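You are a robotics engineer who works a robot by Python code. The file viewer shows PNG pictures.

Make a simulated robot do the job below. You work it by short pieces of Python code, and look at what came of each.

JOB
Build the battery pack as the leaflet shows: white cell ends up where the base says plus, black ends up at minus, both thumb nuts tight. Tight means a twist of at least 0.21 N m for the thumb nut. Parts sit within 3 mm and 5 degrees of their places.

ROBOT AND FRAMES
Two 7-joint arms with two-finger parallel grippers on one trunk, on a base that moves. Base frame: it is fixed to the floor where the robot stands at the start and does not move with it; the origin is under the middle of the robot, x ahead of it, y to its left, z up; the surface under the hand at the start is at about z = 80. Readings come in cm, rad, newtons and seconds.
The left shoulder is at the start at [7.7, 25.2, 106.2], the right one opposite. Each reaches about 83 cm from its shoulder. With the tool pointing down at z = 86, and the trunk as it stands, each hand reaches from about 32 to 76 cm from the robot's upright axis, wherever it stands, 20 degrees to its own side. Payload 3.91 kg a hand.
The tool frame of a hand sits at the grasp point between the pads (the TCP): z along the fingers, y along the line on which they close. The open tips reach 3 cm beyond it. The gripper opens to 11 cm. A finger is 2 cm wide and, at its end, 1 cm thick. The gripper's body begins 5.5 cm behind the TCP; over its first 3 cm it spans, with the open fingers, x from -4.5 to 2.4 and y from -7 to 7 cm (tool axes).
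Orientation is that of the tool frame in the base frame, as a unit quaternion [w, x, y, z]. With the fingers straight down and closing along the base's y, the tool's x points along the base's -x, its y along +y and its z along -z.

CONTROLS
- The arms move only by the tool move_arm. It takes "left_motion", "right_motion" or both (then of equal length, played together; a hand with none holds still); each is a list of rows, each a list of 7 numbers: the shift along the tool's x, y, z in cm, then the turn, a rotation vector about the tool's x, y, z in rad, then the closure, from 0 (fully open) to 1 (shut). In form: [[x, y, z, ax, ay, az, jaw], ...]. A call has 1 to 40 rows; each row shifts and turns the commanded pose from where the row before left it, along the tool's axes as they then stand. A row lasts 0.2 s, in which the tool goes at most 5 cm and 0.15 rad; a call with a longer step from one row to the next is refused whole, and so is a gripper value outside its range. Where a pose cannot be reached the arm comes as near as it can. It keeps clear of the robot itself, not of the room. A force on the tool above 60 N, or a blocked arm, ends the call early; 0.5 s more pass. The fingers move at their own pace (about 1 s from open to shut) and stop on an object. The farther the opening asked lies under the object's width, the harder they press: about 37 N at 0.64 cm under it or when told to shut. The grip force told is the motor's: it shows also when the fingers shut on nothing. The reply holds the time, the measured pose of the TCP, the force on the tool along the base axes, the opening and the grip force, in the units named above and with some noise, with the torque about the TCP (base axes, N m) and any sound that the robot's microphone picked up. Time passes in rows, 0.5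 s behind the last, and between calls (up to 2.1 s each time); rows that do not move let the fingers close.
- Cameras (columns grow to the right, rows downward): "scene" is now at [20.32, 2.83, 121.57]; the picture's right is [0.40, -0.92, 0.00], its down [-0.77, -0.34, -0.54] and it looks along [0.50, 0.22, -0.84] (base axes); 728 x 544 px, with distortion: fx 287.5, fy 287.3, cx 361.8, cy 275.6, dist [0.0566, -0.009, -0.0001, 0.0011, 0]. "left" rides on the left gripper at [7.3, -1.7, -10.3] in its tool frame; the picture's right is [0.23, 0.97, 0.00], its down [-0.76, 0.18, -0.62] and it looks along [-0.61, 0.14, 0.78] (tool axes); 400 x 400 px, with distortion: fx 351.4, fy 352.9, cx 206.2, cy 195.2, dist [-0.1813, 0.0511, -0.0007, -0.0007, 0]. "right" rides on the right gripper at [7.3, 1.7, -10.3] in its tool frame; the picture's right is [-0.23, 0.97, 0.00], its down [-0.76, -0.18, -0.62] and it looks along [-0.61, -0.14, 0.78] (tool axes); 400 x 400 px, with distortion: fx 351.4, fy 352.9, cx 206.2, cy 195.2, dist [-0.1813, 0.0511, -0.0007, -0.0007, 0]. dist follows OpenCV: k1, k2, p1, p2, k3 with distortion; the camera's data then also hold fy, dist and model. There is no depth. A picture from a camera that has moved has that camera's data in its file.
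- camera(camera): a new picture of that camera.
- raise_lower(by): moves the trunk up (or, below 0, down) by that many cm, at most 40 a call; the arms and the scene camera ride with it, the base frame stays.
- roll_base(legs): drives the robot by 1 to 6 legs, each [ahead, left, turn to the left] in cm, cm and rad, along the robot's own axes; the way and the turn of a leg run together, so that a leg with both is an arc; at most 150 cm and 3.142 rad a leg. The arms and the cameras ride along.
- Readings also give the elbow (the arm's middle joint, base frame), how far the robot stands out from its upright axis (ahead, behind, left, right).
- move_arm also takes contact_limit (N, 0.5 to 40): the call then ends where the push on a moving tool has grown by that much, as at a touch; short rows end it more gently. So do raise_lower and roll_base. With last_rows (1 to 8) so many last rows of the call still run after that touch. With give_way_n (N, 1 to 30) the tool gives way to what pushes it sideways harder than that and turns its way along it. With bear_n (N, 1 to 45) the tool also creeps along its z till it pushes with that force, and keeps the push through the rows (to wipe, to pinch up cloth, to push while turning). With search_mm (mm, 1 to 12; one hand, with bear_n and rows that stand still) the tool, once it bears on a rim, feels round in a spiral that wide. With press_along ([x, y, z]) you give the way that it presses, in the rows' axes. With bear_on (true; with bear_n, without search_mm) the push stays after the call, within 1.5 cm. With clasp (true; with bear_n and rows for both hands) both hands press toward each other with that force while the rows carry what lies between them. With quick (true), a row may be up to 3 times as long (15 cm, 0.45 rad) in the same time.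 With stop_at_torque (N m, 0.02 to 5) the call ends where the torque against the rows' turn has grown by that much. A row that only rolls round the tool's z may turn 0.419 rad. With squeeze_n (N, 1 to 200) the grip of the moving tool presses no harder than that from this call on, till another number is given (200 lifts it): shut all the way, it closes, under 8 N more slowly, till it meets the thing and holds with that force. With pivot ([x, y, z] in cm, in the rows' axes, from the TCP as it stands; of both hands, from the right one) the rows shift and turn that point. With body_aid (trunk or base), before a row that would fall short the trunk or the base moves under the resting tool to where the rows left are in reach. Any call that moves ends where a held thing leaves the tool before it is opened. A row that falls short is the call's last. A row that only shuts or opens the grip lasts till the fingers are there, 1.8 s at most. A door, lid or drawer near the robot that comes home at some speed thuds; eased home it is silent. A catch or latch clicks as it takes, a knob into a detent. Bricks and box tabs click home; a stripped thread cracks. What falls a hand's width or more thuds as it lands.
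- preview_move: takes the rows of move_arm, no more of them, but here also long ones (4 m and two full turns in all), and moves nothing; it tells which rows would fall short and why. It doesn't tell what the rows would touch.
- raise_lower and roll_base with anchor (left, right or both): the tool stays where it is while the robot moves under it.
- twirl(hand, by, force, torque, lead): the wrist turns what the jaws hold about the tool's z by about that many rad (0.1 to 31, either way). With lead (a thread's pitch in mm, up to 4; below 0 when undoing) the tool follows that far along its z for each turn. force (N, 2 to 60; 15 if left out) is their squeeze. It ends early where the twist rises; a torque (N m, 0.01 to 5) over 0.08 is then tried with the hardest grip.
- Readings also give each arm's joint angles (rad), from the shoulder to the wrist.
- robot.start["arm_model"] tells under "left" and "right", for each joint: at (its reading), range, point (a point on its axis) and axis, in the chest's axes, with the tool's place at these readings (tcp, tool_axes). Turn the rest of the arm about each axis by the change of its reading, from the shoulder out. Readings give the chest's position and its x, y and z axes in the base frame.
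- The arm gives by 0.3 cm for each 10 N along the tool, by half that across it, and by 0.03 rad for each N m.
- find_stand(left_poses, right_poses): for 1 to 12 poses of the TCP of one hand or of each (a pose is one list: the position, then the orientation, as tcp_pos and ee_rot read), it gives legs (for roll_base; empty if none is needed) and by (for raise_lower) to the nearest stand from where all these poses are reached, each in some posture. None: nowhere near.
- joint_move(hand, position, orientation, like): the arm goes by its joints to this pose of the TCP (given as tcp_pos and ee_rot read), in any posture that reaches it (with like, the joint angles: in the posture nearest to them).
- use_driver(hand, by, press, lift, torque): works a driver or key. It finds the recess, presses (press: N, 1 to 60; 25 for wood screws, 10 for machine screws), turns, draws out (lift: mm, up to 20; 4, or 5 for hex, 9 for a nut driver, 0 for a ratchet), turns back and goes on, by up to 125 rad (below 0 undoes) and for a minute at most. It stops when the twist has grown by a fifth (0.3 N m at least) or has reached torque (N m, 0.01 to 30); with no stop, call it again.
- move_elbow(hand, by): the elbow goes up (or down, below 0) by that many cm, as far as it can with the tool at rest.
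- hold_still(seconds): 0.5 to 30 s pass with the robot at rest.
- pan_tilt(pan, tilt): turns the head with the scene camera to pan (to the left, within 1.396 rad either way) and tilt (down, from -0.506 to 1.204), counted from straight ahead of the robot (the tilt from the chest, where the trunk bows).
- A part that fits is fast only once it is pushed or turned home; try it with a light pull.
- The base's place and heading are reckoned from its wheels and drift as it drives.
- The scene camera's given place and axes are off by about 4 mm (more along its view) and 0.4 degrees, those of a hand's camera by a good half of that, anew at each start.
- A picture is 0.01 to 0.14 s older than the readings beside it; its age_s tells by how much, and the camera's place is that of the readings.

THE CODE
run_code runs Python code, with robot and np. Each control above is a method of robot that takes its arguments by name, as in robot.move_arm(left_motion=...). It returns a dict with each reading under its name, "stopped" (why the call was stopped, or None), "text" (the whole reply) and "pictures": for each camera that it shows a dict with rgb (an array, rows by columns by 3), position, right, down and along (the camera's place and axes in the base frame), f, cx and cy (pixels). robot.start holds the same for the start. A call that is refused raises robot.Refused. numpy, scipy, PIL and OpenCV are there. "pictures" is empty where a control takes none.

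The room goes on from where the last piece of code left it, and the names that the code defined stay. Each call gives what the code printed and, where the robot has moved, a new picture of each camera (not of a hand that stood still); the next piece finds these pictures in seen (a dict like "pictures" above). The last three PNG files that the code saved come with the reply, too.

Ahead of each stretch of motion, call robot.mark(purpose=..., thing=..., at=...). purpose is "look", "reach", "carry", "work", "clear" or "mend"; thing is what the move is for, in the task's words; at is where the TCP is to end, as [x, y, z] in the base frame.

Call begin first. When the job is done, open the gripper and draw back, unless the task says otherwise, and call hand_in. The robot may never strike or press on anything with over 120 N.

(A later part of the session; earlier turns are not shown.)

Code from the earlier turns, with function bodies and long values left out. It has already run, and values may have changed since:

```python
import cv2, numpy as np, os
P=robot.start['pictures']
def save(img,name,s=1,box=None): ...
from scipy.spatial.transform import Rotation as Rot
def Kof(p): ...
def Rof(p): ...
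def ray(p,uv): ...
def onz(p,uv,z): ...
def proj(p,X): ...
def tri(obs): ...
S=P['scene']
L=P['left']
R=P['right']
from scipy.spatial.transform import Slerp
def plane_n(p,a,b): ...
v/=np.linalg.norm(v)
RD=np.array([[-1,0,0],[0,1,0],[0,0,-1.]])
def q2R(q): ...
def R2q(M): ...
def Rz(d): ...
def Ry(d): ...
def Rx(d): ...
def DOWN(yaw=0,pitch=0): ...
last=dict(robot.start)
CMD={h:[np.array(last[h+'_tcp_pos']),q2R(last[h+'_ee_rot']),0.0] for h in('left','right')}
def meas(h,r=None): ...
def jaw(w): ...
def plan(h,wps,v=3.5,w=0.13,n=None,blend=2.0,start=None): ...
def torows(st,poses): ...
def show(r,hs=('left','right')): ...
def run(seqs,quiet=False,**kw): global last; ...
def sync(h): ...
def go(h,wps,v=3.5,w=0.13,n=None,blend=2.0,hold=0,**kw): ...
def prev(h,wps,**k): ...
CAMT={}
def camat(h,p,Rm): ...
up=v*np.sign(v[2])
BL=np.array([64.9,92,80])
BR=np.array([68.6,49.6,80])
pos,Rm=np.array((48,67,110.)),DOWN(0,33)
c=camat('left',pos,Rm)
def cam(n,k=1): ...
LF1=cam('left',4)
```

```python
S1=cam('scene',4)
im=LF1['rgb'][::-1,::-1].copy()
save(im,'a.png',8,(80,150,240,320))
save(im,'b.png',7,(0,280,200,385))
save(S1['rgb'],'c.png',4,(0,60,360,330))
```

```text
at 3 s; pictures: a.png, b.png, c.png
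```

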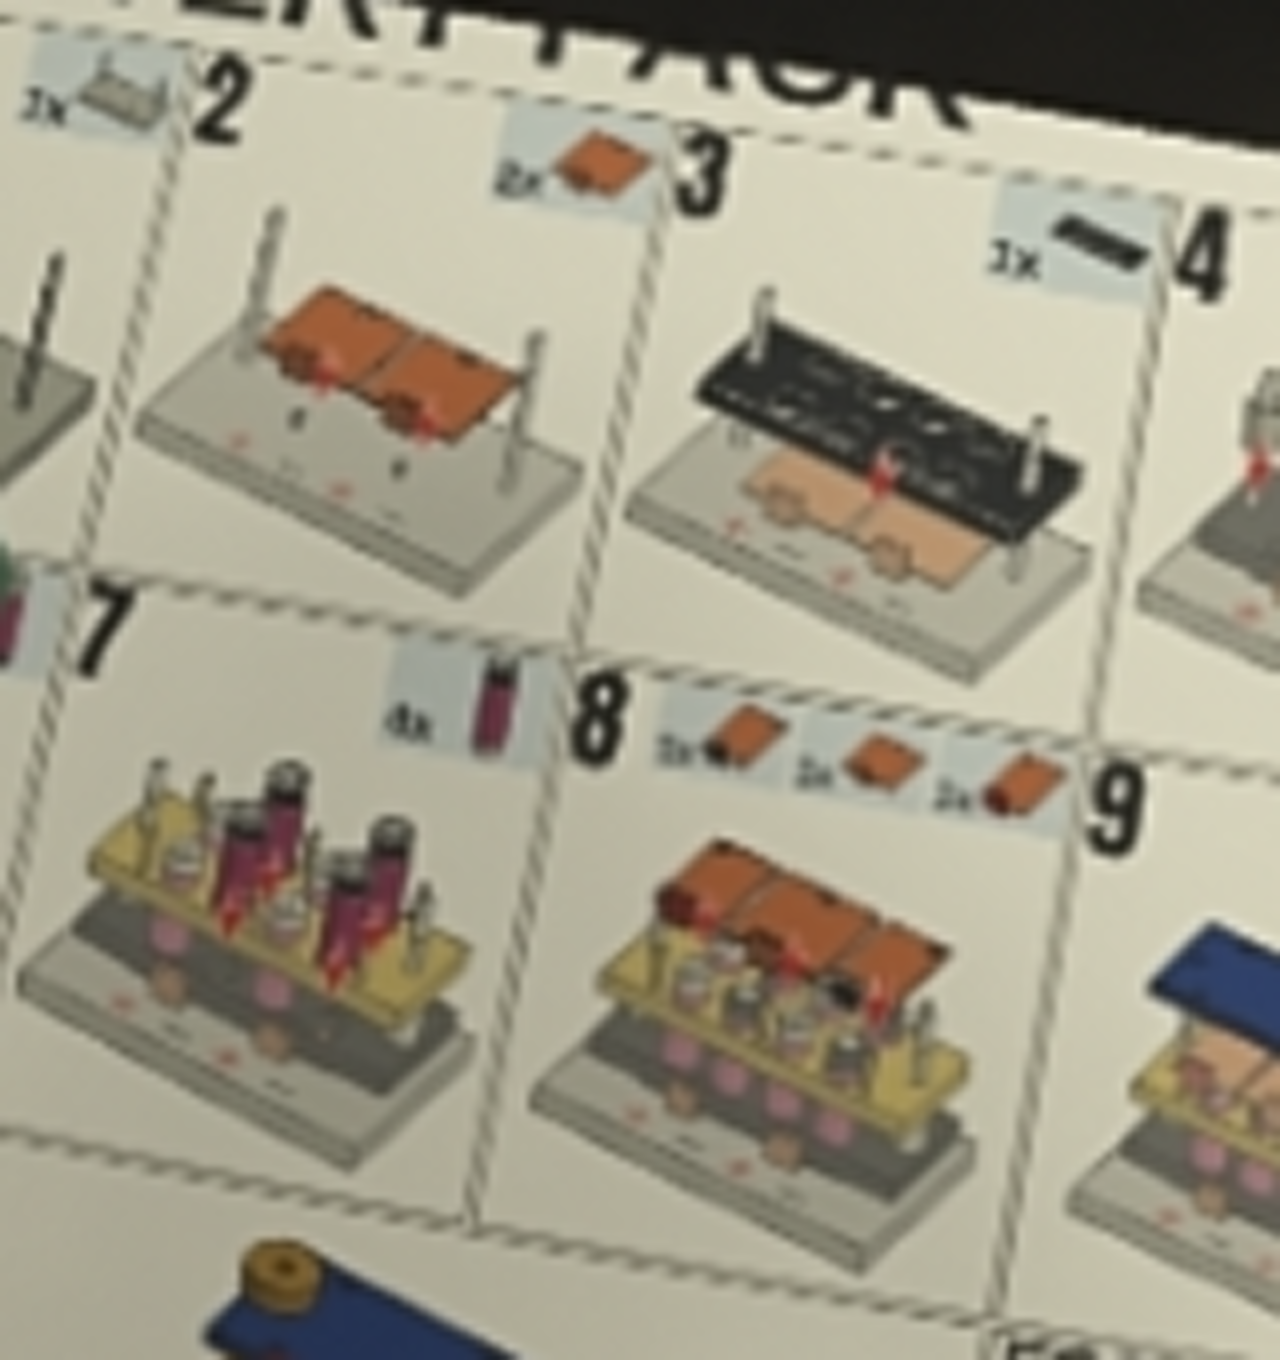

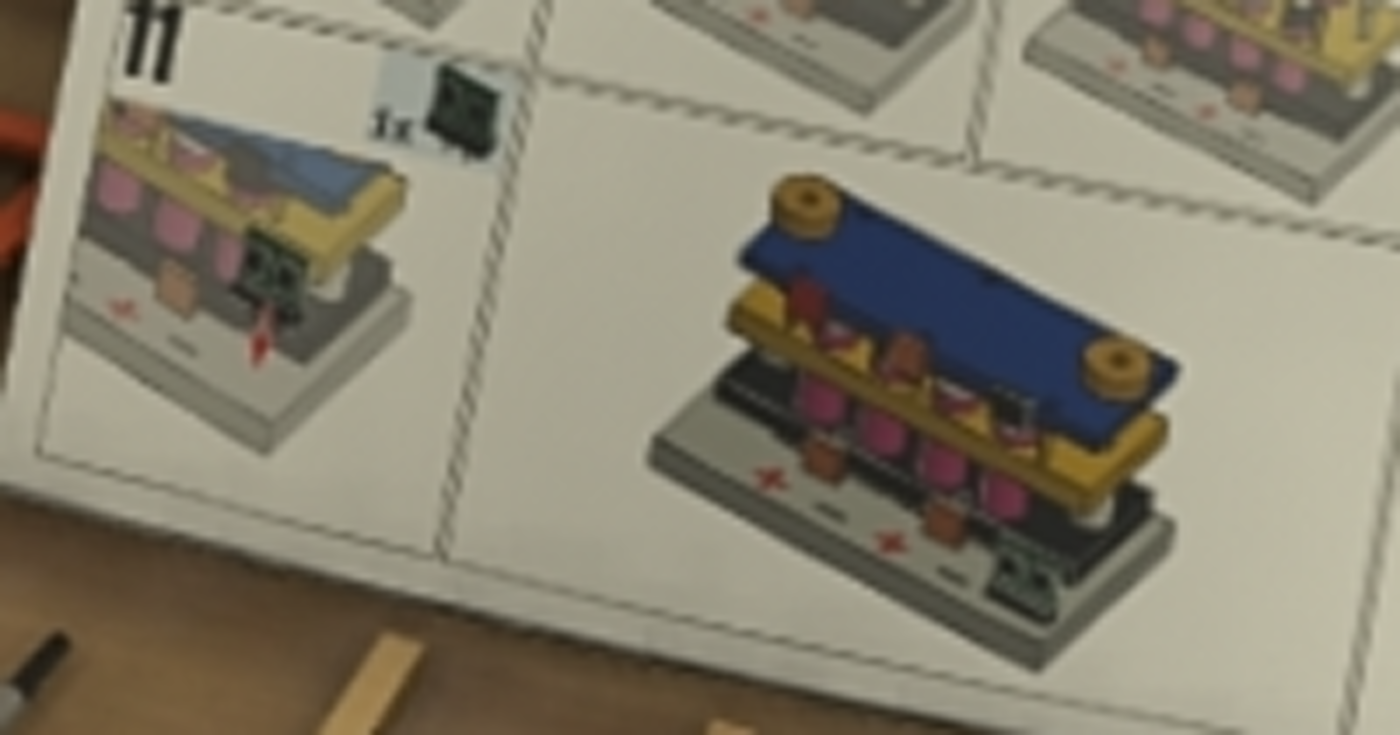

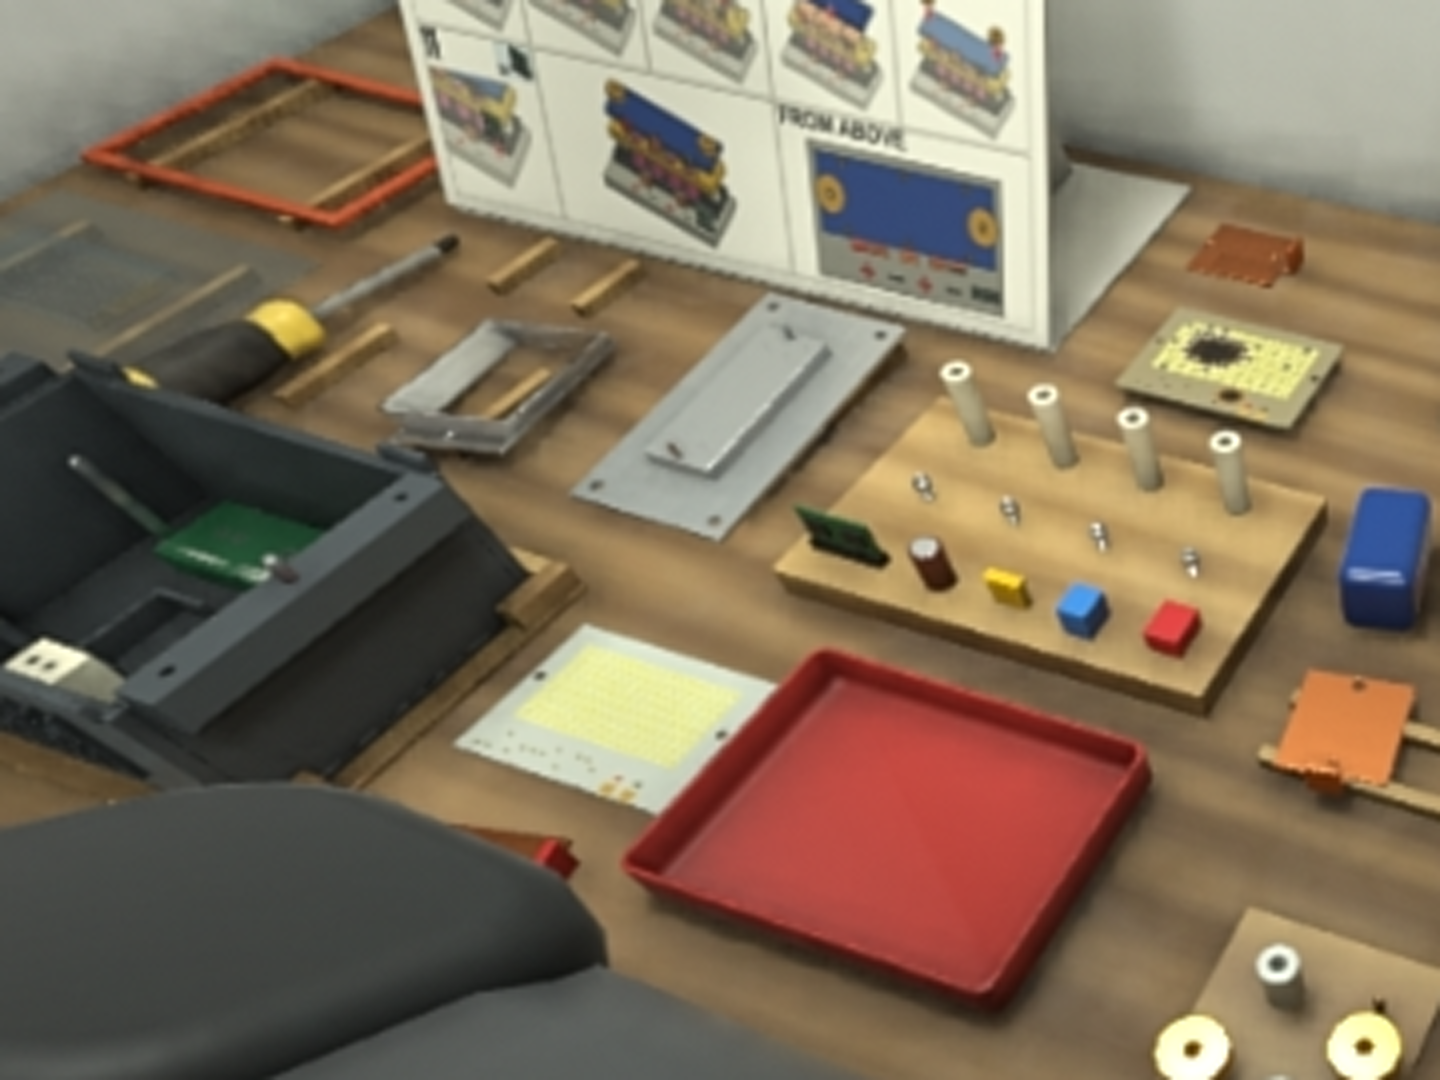

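```python
print('wide3',onz(S1,(1245/4,60+255/4),80),onz(S1,(1295/4,60+265/4),80),'red',onz(S1,(555/4,60+865/4),80.5))
print(onz(LF1,(399-1420/4,399-130-880/4),80))
rs=[robot.camera(camera='left') for i in range(10)]
print(rs[0].keys()); print(rs[0]['text'])
for k in rs[0]:
    if k.startswith('left'): print(k,np.mean([r[k] for r in rs],0),np.std([r[k] for r in rs],0))
print(np.array([r['pictures']['left']['position'] for r in rs]))
print([r['pictures']['left']['along'].tolist() for r in rs])
save(im,'a.png',9,(200,310,340,400))
```

```text
wide3 [81.88 44.01 80.  ] [82.21 40.6  80.  ] red [29.61 47.21 80.5 ]
[81.45 43.94 80.  ]
dict_keys(['stopped', 'text', 'taken', 'pictures'])
taken
[[ 36.48  65.47 114.34]
 [ 36.48  65.47 114.34]
 [ 36.48  65.47 114.34]
 [ 36.48  65.47 114.34]
 [ 36.48  65.47 114.34]
 [ 36.48  65.47 114.34]
 [ 36.48  65.47 114.34]
 [ 36.48  65.47 114.34]
 [ 36.48  65.47 114.34]
 [ 36.48  65.47 114.34]]
[[0.9343, 0.1362, -0.3295], [0.9343, 0.1362, -0.3295], [0.9343, 0.1362, -0.3295], [0.9343, 0.1362, -0.3295], [0.9343, 0.1362, -0.3295], [0.9343, 0.1362, -0.3295], [0.9343, 0.1362, -0.3295], [0.9343, 0.1362, -0.3295], [0.9343, 0.1362, -0.3295], [0.9343, 0.1362, -0.3295]]
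at 3 s; pictures: a.png
```

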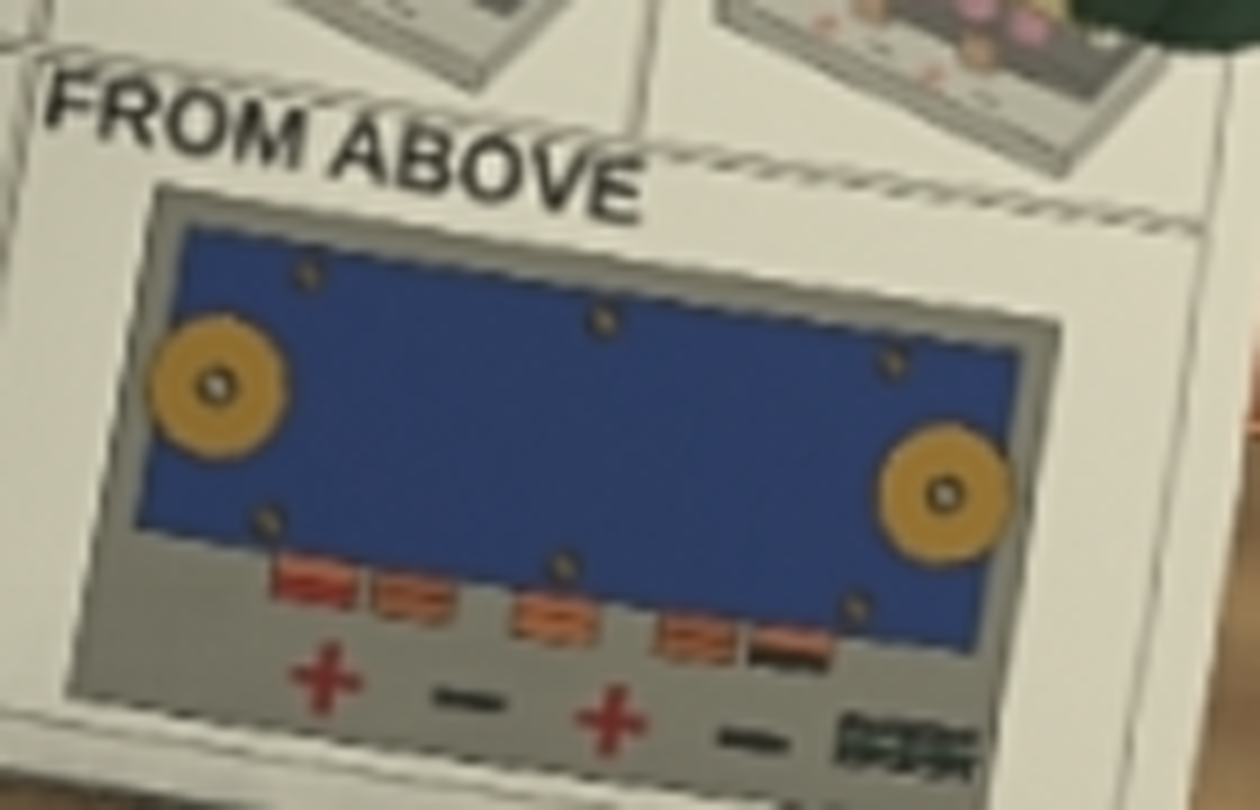

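```python
p,Rm=meas('left'); c=last['pictures']['left'] if last['pictures'] else None
print(last['text'])
print(Rm.T@(LF1['position']-p),Rm.T@Rof(LF1))
for h in('left','right'):
    c=P[h]; Rm=RD
    print(h,c['position']-Rm@np.array([7.3,-1.7 if h=='left' else 1.7,-10.3]))
def pose(p,Rm): return [float(x) for x in list(p)+R2q(Rm)]
tests={'L base yaw90':('left',(34,0,84),DOWN(90)),'L base yaw-90':('left',(34,0,84),DOWN(-90)),'L base 0':('left',(34,-5,84),DOWN(0)),
'R base 0':('right',(37,-3,84),DOWN(0)),'R base 90':('right',(37,-3,84),DOWN(90)),'R base -90':('right',(37,-3,84),DOWN(-90)),'R pcb':('right',(32,-10,85),DOWN(90)),
'R yel':('right',(66,-16,84),DOWN(90)),'L far':('left',(82,41,84),DOWN(0)),'L far 30':('left',(82,41,84),DOWN(0,30)),'L far45':('left',(82,41,84),DOWN(0,45)),'L red':('left',(30,47,84),DOWN(0)),
'L cell':('left',(65,5,87),DOWN(0))}
for n,(h,p,Rm) in tests.items():
    r=robot.find_stand(**{h+'_poses':[pose(p,Rm)]}); print(n,r['text'].replace('\n',' '))
```

```text
clock: 2.9
left_tcp_pos: [48.13, 66.94, 109.56]
left_ee_rot: [0.282, 0.001, 0.959, -0.003]
left_contact_force: [0.6, 0.1, 0.4]
left_moment: [0.0, -0.02, 0.03]
left_opening: 10.99
left_gripper_force: 0.2
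left_joint angles: [0.466, 1.756, 0.463, 1.267, 1.784, -1.412, -0.222]
left_elbow: [10.96, 57.74, 113.43]
right_tcp_pos: [40.6, -14.98, 111.24]
right_ee_rot: [0.0, 0.0, 1.0, 0.0]
right_contact_force: [0.6, -0.2, -0.4]
right_moment: [0.01, 0.02, -0.02]
right_opening: 11.01
right_gripper_force: 0.0
right_joint angles: [2.435, 0.599, -1.159, 1.908, -1.103, 2.011, -1.674]
right_elbow: [34.84, -41.7, 115.94]
left joints allow a turn about the tool's z of: [2.793, -3.142]
trunk travel left (down, up): [-32.5, 18.9]
robot x, y, heading: [0.02, 0.18, -0.003]
stands out: [50.6, 31.1, 74.1, 49.0]
chest position: [6.09, -0.0, 107.16]
chest axes: [[0.8457, 0.0, -0.5336], [0.0, 1.0, 0.0001], [0.5336, -0.0001, 0.8457]]
head pan, tilt: [0.414, 0.998]
[  7.21  -1.54 -10.32] [[ 0.23 -0.76 -0.61]
 [ 0.97  0.18  0.14]
 [ 0.   -0.62  0.78]]
left [ 42.94  27.78 106.44]
right [ 40.78 -14.78 111.35]
L base yaw90 legs: [] by: 0.0
L base yaw-90 legs: [] by: 0.0
L base 0 legs: [] by: 0.0
R base 0 legs: [] by: 0.0
R base 90 legs: [] by: 0.0
R base -90 legs: [] by: 0.0
R pcb legs: [] by: 0.0
R yel legs: [[7.5, 0.0, 0.0]] by: 0.0
L far legs: [[22.5, 7.5, 0.0], [0.0, 0.0, -0.262]] by: 10.0
L far 30 legs: [[15.0, 7.5, 0.0]] by: 0.0
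L far45 legs: [[15.0, 7.5, 0.0]] by: 0.0
L red legs: [] by: 0.0
L cell legs: [[15.0, 7.5, 0.0]] by: 0.0
at 3 s; pictures: scene
```

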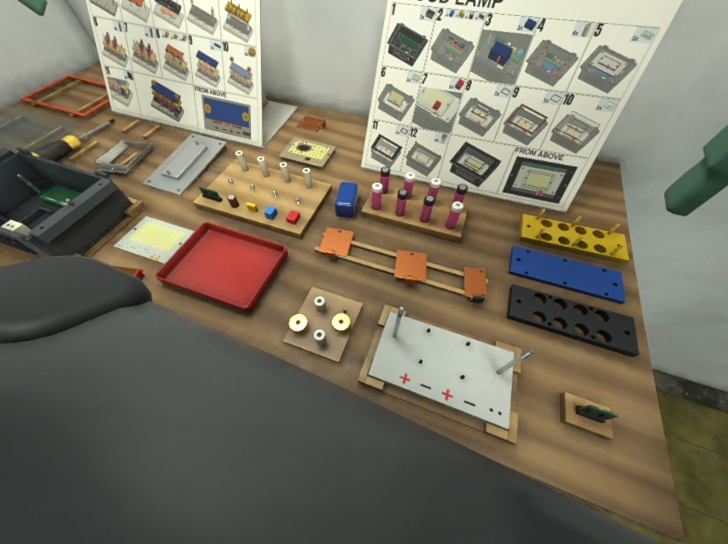

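```python
def z2(u,v): return (270+u/3.5,150+v/3.5)
def height(p,uvb,uvt,zb):
    B=onz(p,uvb,zb); d=ray(p,uvt)[0]; o=p['position']
    t=np.dot(B[:2]-o[:2],d[:2])/np.dot(d[:2],d[:2]); return B,o+t*d
for zb in(81,81.5,82):
    print(zb,height(S,z2(436,655),z2(460,553),zb),height(S,z2(797,780),z2(916,705),zb))
zb=81.5
for n,uv in dict(p1=(554,634),p2=(526,743),p3=(692,681),p4=(672,798),h1=(775,910),h2=(805,920),FL=(346,787),FR=(835,974),BR=(853,710),BL=(420,568)).items(): print(n,onz(S,z2(*uv),zb))
for n,(p,Rm) in {'far0':((82,41,84),DOWN(0)),'far30':((82,41,84),DOWN(0,30)),'cell':((65,3,87),DOWN(0)),'base':((33.5,0,85),DOWN(-90)),'basenear':((26,-3,85),DOWN(-90)),'red':((24,47,85),DOWN(0))}.items():
    r=robot.preview_move(left_motion=torows(CMD['left'],[(np.array(p)+[0,0,15],Rm,0),(np.array(p,float),Rm,0)])); print(n,r['text'])
```

```text
81 (array([36.35,  4.62, 81.  ]), array([36.34,  4.7 , 90.52])) (array([37.31, -9.84, 81.  ]), array([37.27, -9.89, 90.23]))
81.5 (array([36.16,  4.6 , 81.5 ]), array([36.15,  4.68, 90.9 ])) (array([37.1 , -9.69, 81.5 ]), array([37.06, -9.73, 90.61]))
82 (array([35.96,  4.57, 82.  ]), array([35.95,  4.66, 91.28])) (array([36.89, -9.53, 82.  ]), array([36.86, -9.58, 91.  ]))
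p1 [39.03  0.4  81.5 ]
p2 [34.19  0.12 81.5 ]
p3 [39.35 -5.25 81.5 ]
p4 [34.47 -5.53 81.5 ]
h1 [32.16 -9.68 81.5 ]
h2 [ 32.28 -10.69  81.5 ]
FL [29.77  5.95 81.5 ]
FR [ 30.98 -11.86  81.5 ]
BR [ 40.77 -11.24  81.5 ]
BL [39.6  6.6 81.5]
far0 left hand would fall short: row 1, 2 (row 1: joint 2 at its end (1 is at the shoulder); short by 18.0 cm and 0.227 rad; no clear posture reaches the last pose from here; it does with the base 20.0 cm ahead and 0.0 to the left; with body_aid the robot looks for a place from which the rows are in reach)
far30 left hand would fall short: row 1, 2 (row 1: joint 2 at its end (1 is at the shoulder); short by 7.1 cm and 0.0 rad; the last pose is in reach with the trunk moved by -15.0 cm; with body_aid the robot looks for a place from which the rows are in reach)
cell left hand would fall short: row 1, 2 (row 1: joint 2 at its end (1 is at the shoulder); short by 18.2 cm and 0.157 rad; another posture of the arm reaches the last pose; with body_aid the robot looks for a place from which the rows are in reach)
base left hand would fall short: row 1, 2 (row 1: joint 2 at its end (1 is at the shoulder); short by 9.4 cm and 0.227 rad; another posture of the arm reaches the last pose; with body_aid the robot looks for a place from which the rows are in reach)
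basenear left hand would fall short: row 1, 2 (row 1: joint 2 at its end (1 is at the shoulder); short by 12.8 cm and 0.297 rad; another posture of the arm reaches the last pose; with body_aid the robot looks for a place from which the rows are in reach)
red every row is in reach
at 3 s; pictures: scene
```

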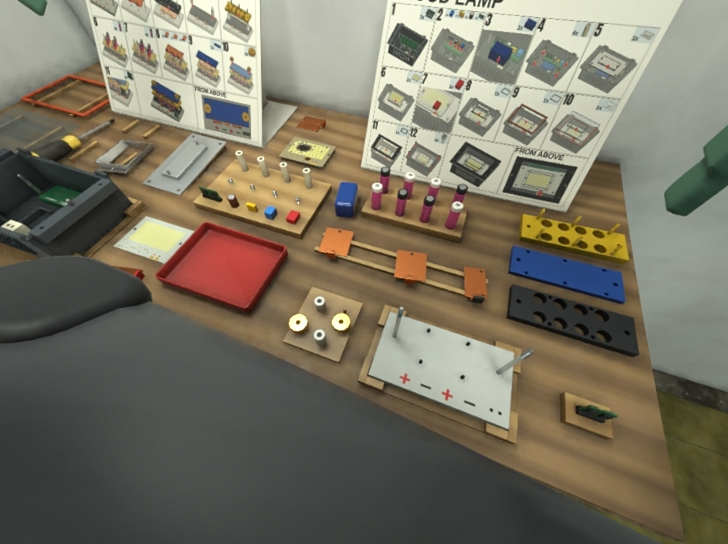

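```python
from scipy.optimize import least_squares
AM=robot.start['arm_model']
def chest(r=None):
    r=r or last
    return np.array(r['chest position']),np.array(r['chest axes']).T
def fk(h,q,ch=None,pts=False):
    m=AM[h]; ch=ch or chest()
    Rm=np.eye(3); t=np.zeros(3); P_=[]
    for i in range(7):
        a=np.array(m['axis'][i]);a=a/np.linalg.norm(a); p=np.array(m['point'][i])
        P_.append(ch[0]+ch[1]@(Rm@p+t))
        Ri=Rot.from_rotvec(a*(q[i]-m['at'][i])).as_matrix()
        t=Rm@(p-Ri@p)+t; Rm=Rm@Ri
    T=ch[0]+ch[1]@(Rm@np.array(m['tcp'])+t); Q=ch[1]@Rm@np.array(m['tool_axes']).T
    return (T,Q,np.array(P_)) if pts else (T,Q)
for h in('left','right'):
    T,Q=fk(h,last[h+'_joint angles']); print(h,T,meas(h)[0],np.degrees(Rot.from_matrix(Q@meas(h)[1].T).as_rotvec()))
def ik(h,p,Rm,q0,ch=None,elz=None):
    lo,hi=np.array(AM[h]['range']).T
    def f(q):
        T,Q,Pp=fk(h,q,ch,True)
        e=np.r_[(T-p),30*Rot.from_matrix(Q@Rm.T).as_rotvec(),0.01*(q-q0)]
        if elz is not None: e=np.r_[e,0.05*(Pp[3][2]-elz)]
        return e
    s=least_squares(f,np.clip(q0,lo+1e-3,hi-1e-3),bounds=(lo,hi),max_nfev=60)
    T,Q,Pp=fk(h,s.x,ch,True)
    return s.x,np.linalg.norm(s.fun[:6]),np.minimum(s.x-lo,hi-s.x).min(),Pp[3]
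qL=np.array([1.5,0.9,-0.5,1.5,1.0,-1.5,0.])
for n,(p,Rm) in {'rail':((47,21,85),DOWN(-90)),'base':((33.5,0,85),DOWN(-87)),'base2':((33.5,-5,85),DOWN(-87)),'cell':((65,3,88),DOWN(0)),'cellin':((37,-6,90),DOWN(0)),'nut':((36,4.6,92),DOWN(-45)),'red':((30,47,84),DOWN(0))}.items():
    for elz in(95,105,115):
        q,e,m,el=ik('left',np.array(p,float),Rm,qL,elz=elz); print(n,elz,q,'err %.2f marg %.2f'%(e,m),el)
```

```text
left [ 48.23  67.01 109.46] [ 48.13  66.94 109.56] [-0.06 -0.13 -0.07]
right [ 40.6  -14.91 111.12] [ 40.6  -14.98 111.24] [-0.11 -0.01  0.03]
rail 95 [ 1.63  0.75 -1.01  2.01  1.32 -1.89 -0.46] err 0.00 marg 0.11 [31.41 46.07 95.  ]
rail 105 [ 2.09  0.84 -1.58  2.01  1.53 -1.54 -0.41] err 0.00 marg 0.46 [ 32.15  48.04 105.  ]
rail 115 [ 2.54  0.74 -2.15  2.01  1.73 -1.19 -0.43] err 0.00 marg 0.42 [ 32.45  45.9  114.99]
base 95 [ 1.77  0.2  -1.33  2.14  1.35 -1.89  0.34] err 0.00 marg 0.12 [39.07 28.99 95.  ]
base 105 [ 2.1   0.23 -1.61  2.14  1.52 -1.54  0.39] err 0.00 marg 0.37 [ 40.84  29.96 105.  ]
base 115 [ 2.43  0.17 -1.89  2.14  1.69 -1.19  0.38] err 0.00 marg 0.37 [ 39.86  28.13 115.  ]
base2 95 [ 1.78  0.05 -1.35  2.    1.31 -1.89  0.35] err 0.00 marg 0.11 [39.28 23.95 95.  ]
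base2 105 [ 2.1   0.08 -1.61  2.    1.53 -1.54  0.4 ] err 0.00 marg 0.46 [ 41.18  24.88 105.  ]
base2 115 [ 2.43  0.02 -1.87  2.    1.73 -1.19  0.38] err 0.00 marg 0.43 [ 39.92  23.11 115.  ]
cell 95 [ 1.75 -0.32 -0.2   0.79  0.08 -2.    0.4 ] err 0.01 marg 0.01 [38.01 14.22 97.04]
cell 105 [ 2.09  0.   -1.41  0.79  1.42 -1.65  0.78] err 0.00 marg 0.36 [ 41.06  22.38 104.99]
cell 115 [ 2.49 -0.17 -2.55  0.79  2.61 -1.23  0.57] err 0.00 marg 0.01 [ 39.15  17.87 114.97]
cellin 95 [ 1.81 -0.01 -1.2   1.87  1.35 -2.01  1.77] err 0.01 marg 0.00 [39.68 22.15 96.62]
cellin 105 [ 2.09  0.06 -1.44  1.87  1.57 -1.7   1.81] err 0.00 marg 0.30 [ 41.17  24.32 105.  ]
cellin 115 [ 2.42  0.06 -1.73  1.87  1.8  -1.35  1.77] err 0.00 marg 0.46 [ 39.97  24.13 115.  ]
nut 95 [ 1.85  0.3  -1.14  2.17  1.53 -2.01  1.01] err 0.01 marg 0.00 [39.41 32.45 98.13]
nut 105 [ 2.08  0.37 -1.35  2.17  1.64 -1.76  1.01] err 0.00 marg 0.25 [ 39.82  34.63 105.  ]
nut 115 [ 2.43  0.39 -1.69  2.17  1.8  -1.42  0.96] err 0.00 marg 0.34 [ 38.43  35.11 115.  ]
red 95 [ 2.97  1.99 -2.31  2.31  1.37 -1.82  0.42] err 0.00 marg 0.00 [ 1.43 56.46 96.12]
red 105 [ 2.22  1.86 -1.75  2.31  1.49 -1.51  0.46] err 0.00 marg 0.20 [  1.21  57.95 105.01]
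red 115 [ 1.2   1.94 -0.95  2.32  1.61 -1.17  0.47] err 0.00 marg 0.20 [  3.42  57.11 115.  ]
at 3 s; pictures: none, as the robot has not moved
```

```python
robot.mark(purpose='look',thing='leaflet',at=list(meas('left')[0]))
last=robot.pan_tilt(pan=0.85,tilt=0.62)
S2=cam('scene',4)
last=robot.pan_tilt(pan=0.0,tilt=1.0)
S3=cam('scene',4)
save(S2['rgb'],'a.png',2)
save(S3['rgb'],'b.png',3.5,(160,150,560,420))
print(onz(L,np.array([(320,127),(470,127),(476,290),(335,288),(393,142),(403,275)])/3,80.6))
```

```text
[[46.88 18.33 80.6 ]
 [45.86 23.35 80.6 ]
 [51.64 24.49 80.6 ]
 [52.65 19.39 80.6 ]
 [46.9  20.86 80.6 ]
 [51.63 21.8  80.6 ]]
at 6 s; pictures: scene, a.png, b.png
```

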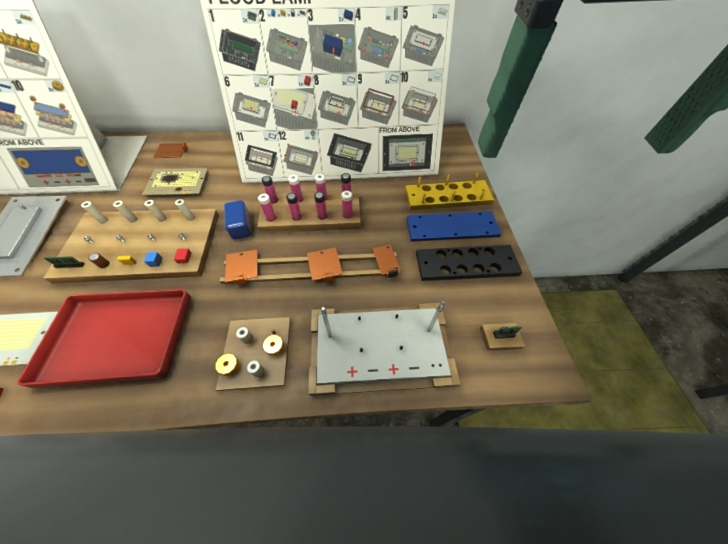

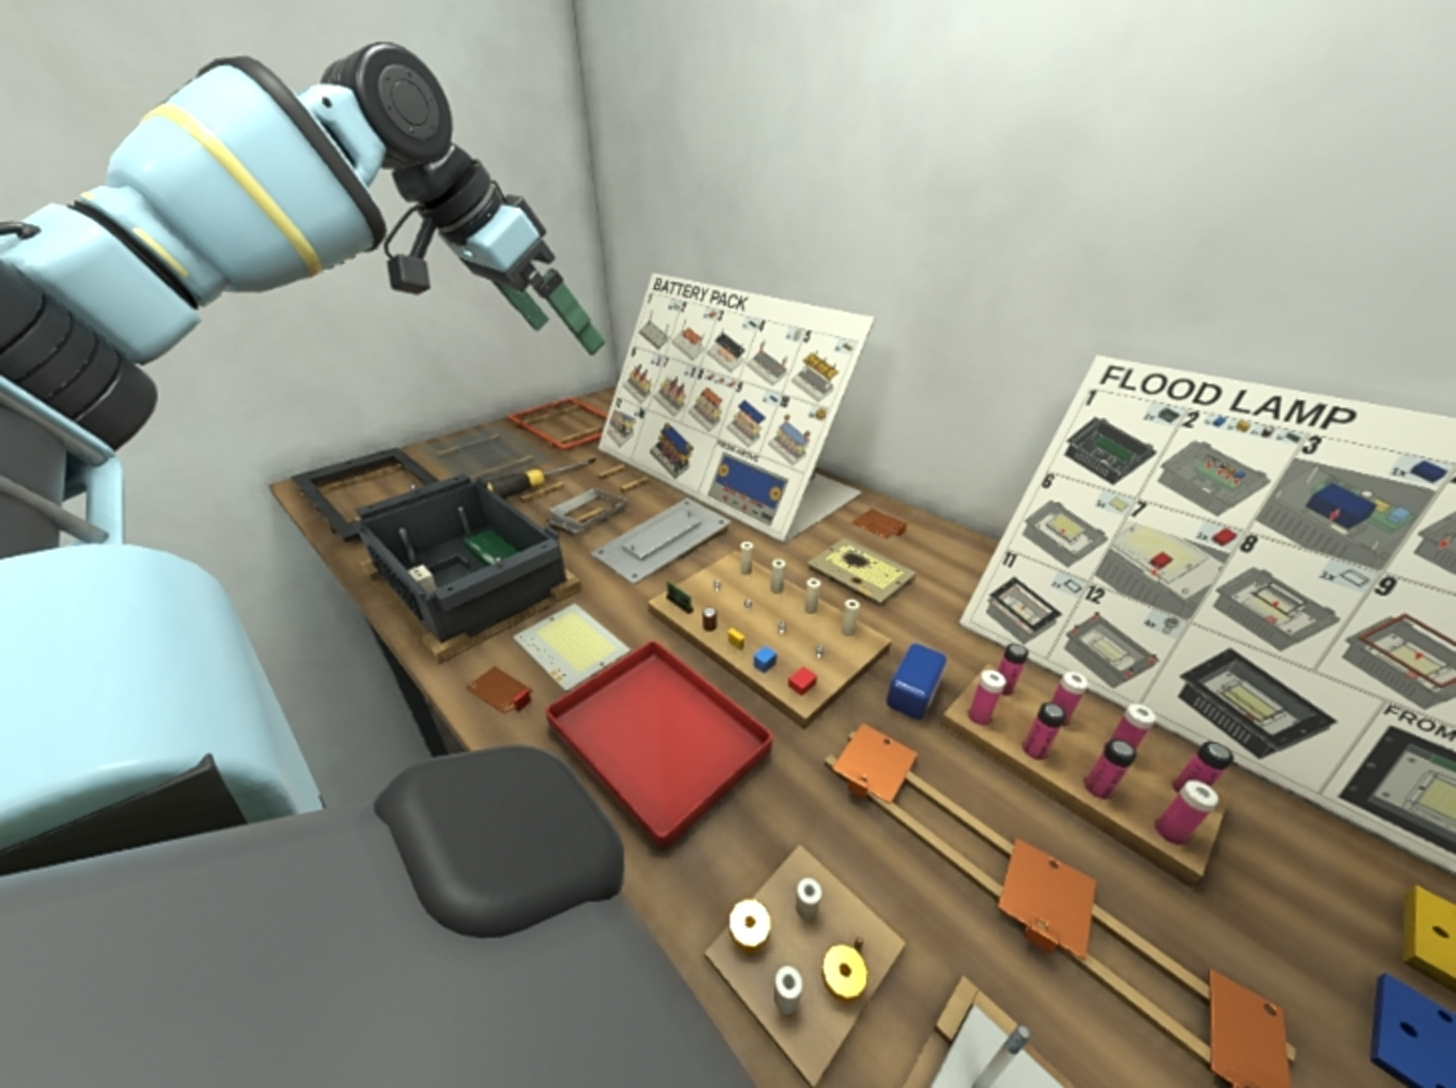

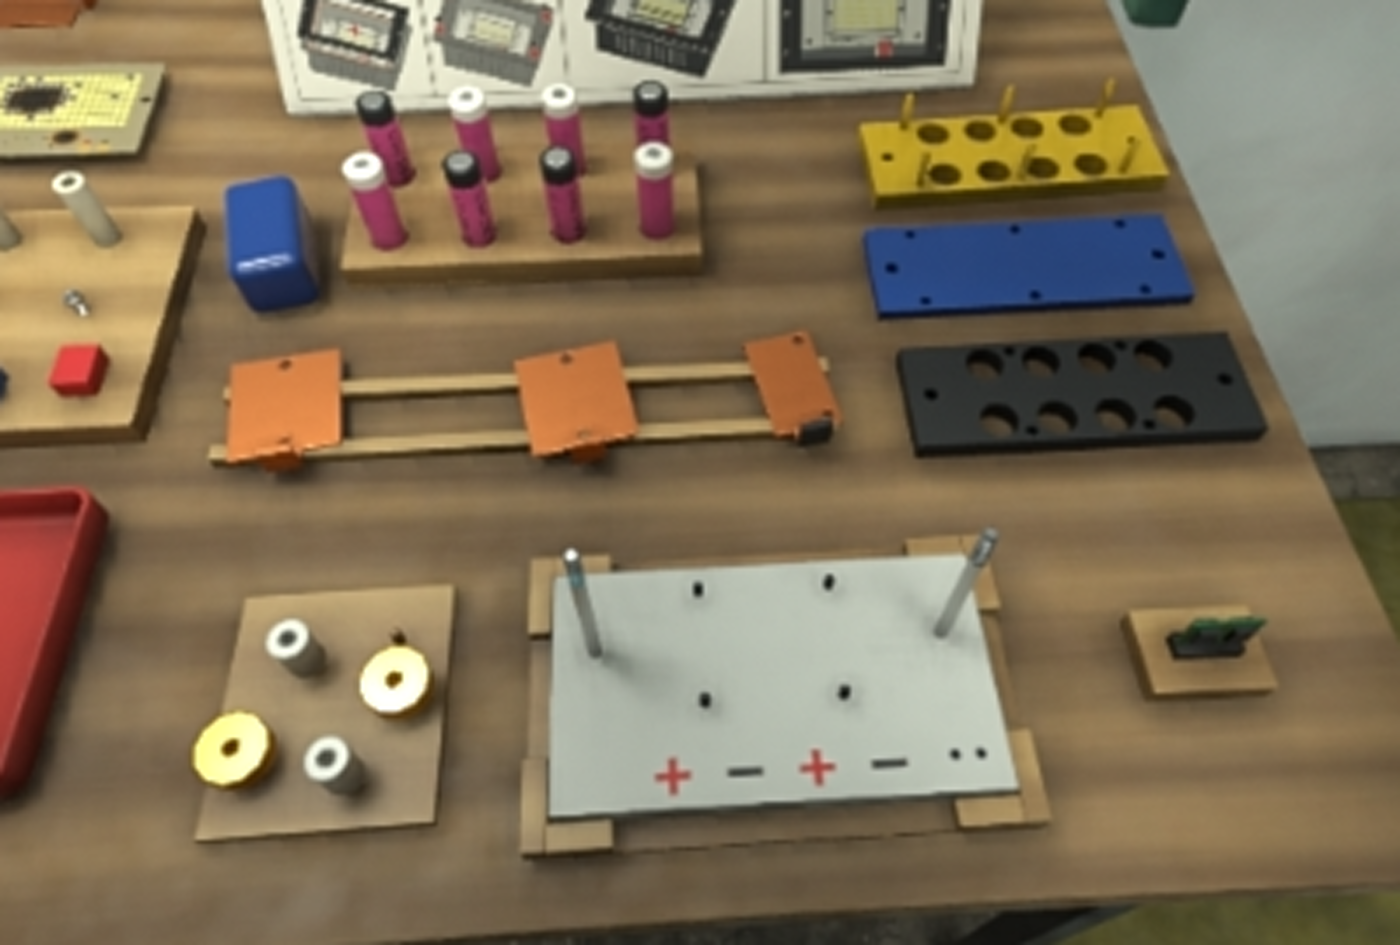

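```python
tgt=np.array([45.9,20.7,96.]);Rt=DOWN(-79)
q,e,m,el=ik('left',tgt,Rt,qL,elz=112); print(q,e,m,el)
q0=np.array(last['left_joint angles'])
for s in np.linspace(0,1,9):
    T,Q,Pp=fk('left',q0+(q-q0)*s,pts=True); print(T,Q[:,2],Pp[3])
qh=q
```

```text
[ 2.38  0.84 -1.59  2.01  1.79 -1.65 -0.2 ] 5.175522575063378e-06 0.3591136011366236 [ 31.61  47.89 112.  ]
[ 48.2   66.99 109.5 ] [ 0.54 -0.01 -0.84] [ 11.16  57.67 113.26]
[ 47.17  65.07 103.75] [ 0.49 -0.11 -0.86] [ 10.27  58.37 109.44]
[47.95 60.33 98.72] [ 0.43 -0.24 -0.87] [ 11.18  58.45 105.7 ]
[49.69 53.3  95.35] [ 0.35 -0.36 -0.87] [ 13.71  57.92 102.73]
[51.26 44.9  93.92] [ 0.24 -0.43 -0.87] [ 17.45  56.81 101.13]
[51.7  36.32 94.01] [ 0.13 -0.44 -0.89] [ 21.79  55.16 101.25]
[50.67 28.79 94.8 ] [ 0.04 -0.37 -0.93] [ 26.03  53.06 103.24]
[48.49 23.35 95.55] [-0.01 -0.22 -0.98] [ 29.49  50.6  106.94]
[45.9 20.7 96. ] [ 0.  0. -1.] [ 31.61  47.89 112.  ]
at 6 s; pictures: none, as the robot has not moved
```

```python
OBS=[]  # (name, pic, reading)
def snap(h,name,k=4):
    p=cam(h,k); p['name']=name; p['hand']=h
    if h!='scene':
        p['tcp']=meas(h)[0]; p['R']=meas(h)[1]; p['q']=np.array(last[h+'_joint angles']); p['open']=last[h+'_opening']
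    PIC[name]=p; return p
PIC={'S1':S1,'S2':S2,'S3':S3,'LF1':LF1,'L0':L,'R0':R}
robot.mark(purpose='reach',thing='wide copper plate',at=[45.9,20.7,84])
last=robot.joint_move(hand='left',position=list(tgt),orientation=R2q(Rt),like=list(qh))
CMD['left']=[tgt.copy(),Rt,0.0]; show(last,('left',)); print(last['left_joint angles'])
p=snap('left','a1'); save(p['rgb'],'a.png',3.5,(0,0,400,270))
print(p['R'].T@(p['position']-p['tcp']))
```

```text
left t 10.7 pos [46.   20.68 96.02] err [ 0.1  -0.02  0.02] rerr(deg) [ 0.1  -0.23  0.03] F [0.4, 0.9, 0.2] M [0.01, -0.02, 0.02] open 10.99 grip 0.1
[2.396, 0.836, -1.611, 2.011, 1.792, -1.634, -0.201]
[  7.43  -1.64 -10.24]
at 11 s; pictures: scene, left, a.png
```

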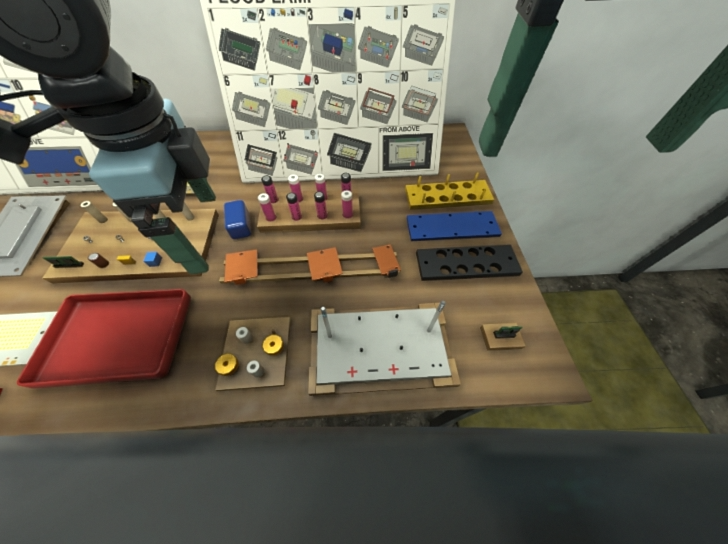

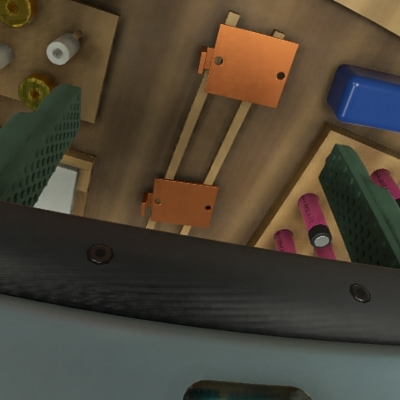

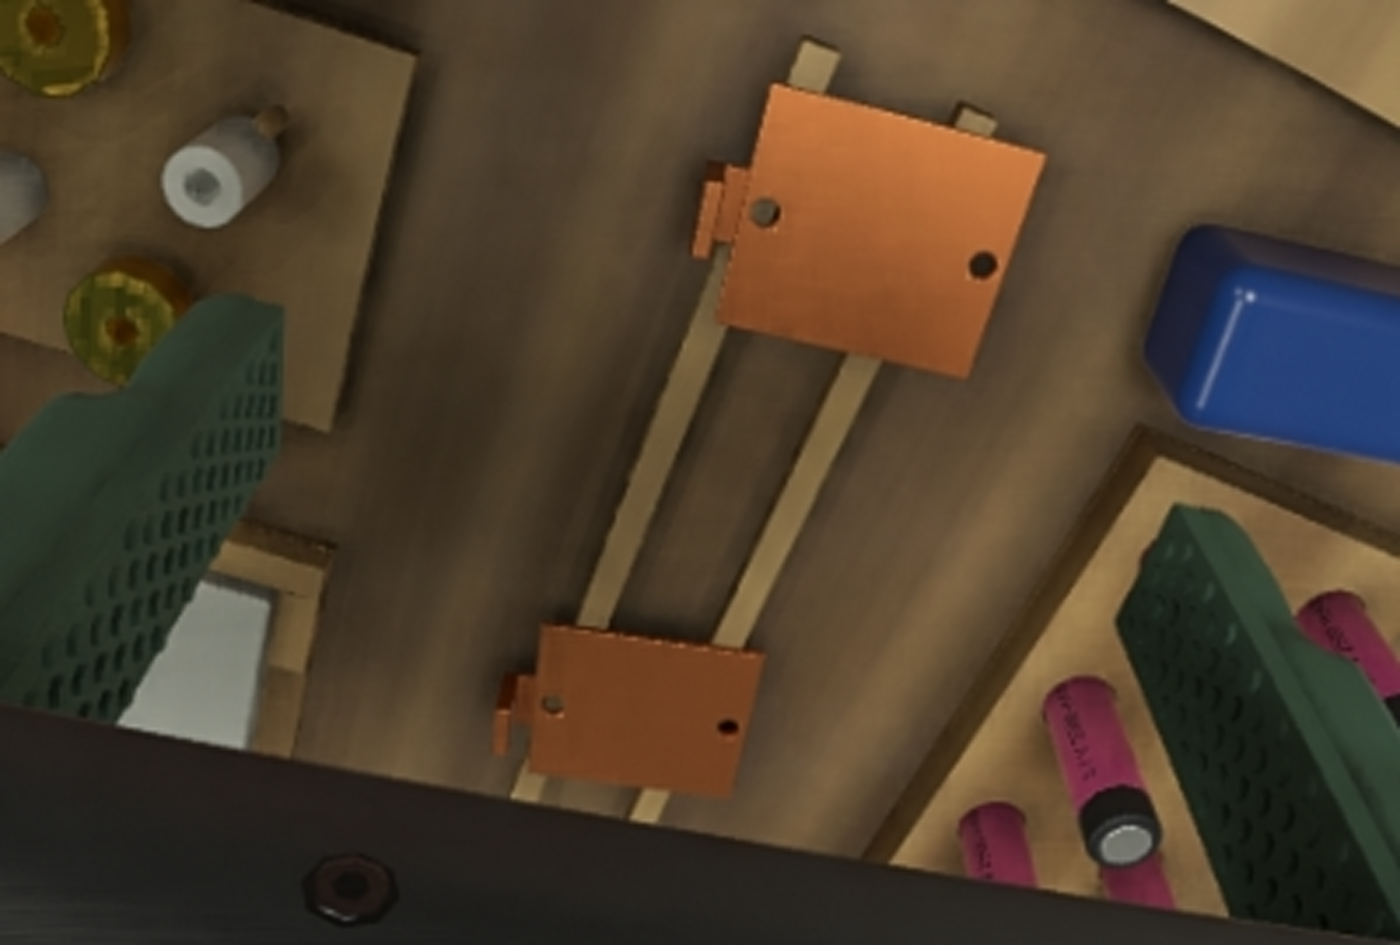

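```python
a1=PIC['a1']
print(onz(a1,np.array([(771,84),(1047,155),(968,379),(719,321),(765,212),(983,264)])/3.5-0.36,80.6))
print(onz(a1,np.array([(706,182),(723,184),(710,258),(693,254)])/3.5-0.36,82))
r=go('left',[((45.8,20.7,88.5),DOWN(-79))])
p=snap('left','a2'); save(p['rgb'],'a.png',4,(60,0,400,270))
print(p['R'].T@(p['position']-p['tcp']))
```

```text
[[46.03 23.23 80.6 ]
 [51.79 24.39 80.6 ]
 [52.83 19.29 80.6 ]
 [47.14 18.2  80.6 ]
 [47.03 20.81 80.6 ]
 [51.77 21.77 80.6 ]]
[[45.51 21.25 82.  ]
 [45.82 21.35 82.  ]
 [46.2  19.87 82.  ]
 [45.85 19.81 82.  ]]
left t 12.0 pos [45.74 20.6  88.57] err [-0.06 -0.1   0.07] rerr(deg) [ 0.09 -0.07  0.03] F [-0.2, -0.8, 0.8] M [0.04, -0.02, 0.03] open 10.99 grip 0.1
  | left joints allow a turn about the tool's z of: [2.793, -3.142]
[  7.36  -1.65 -10.36]
at 12 s; pictures: scene, left, a.png
```

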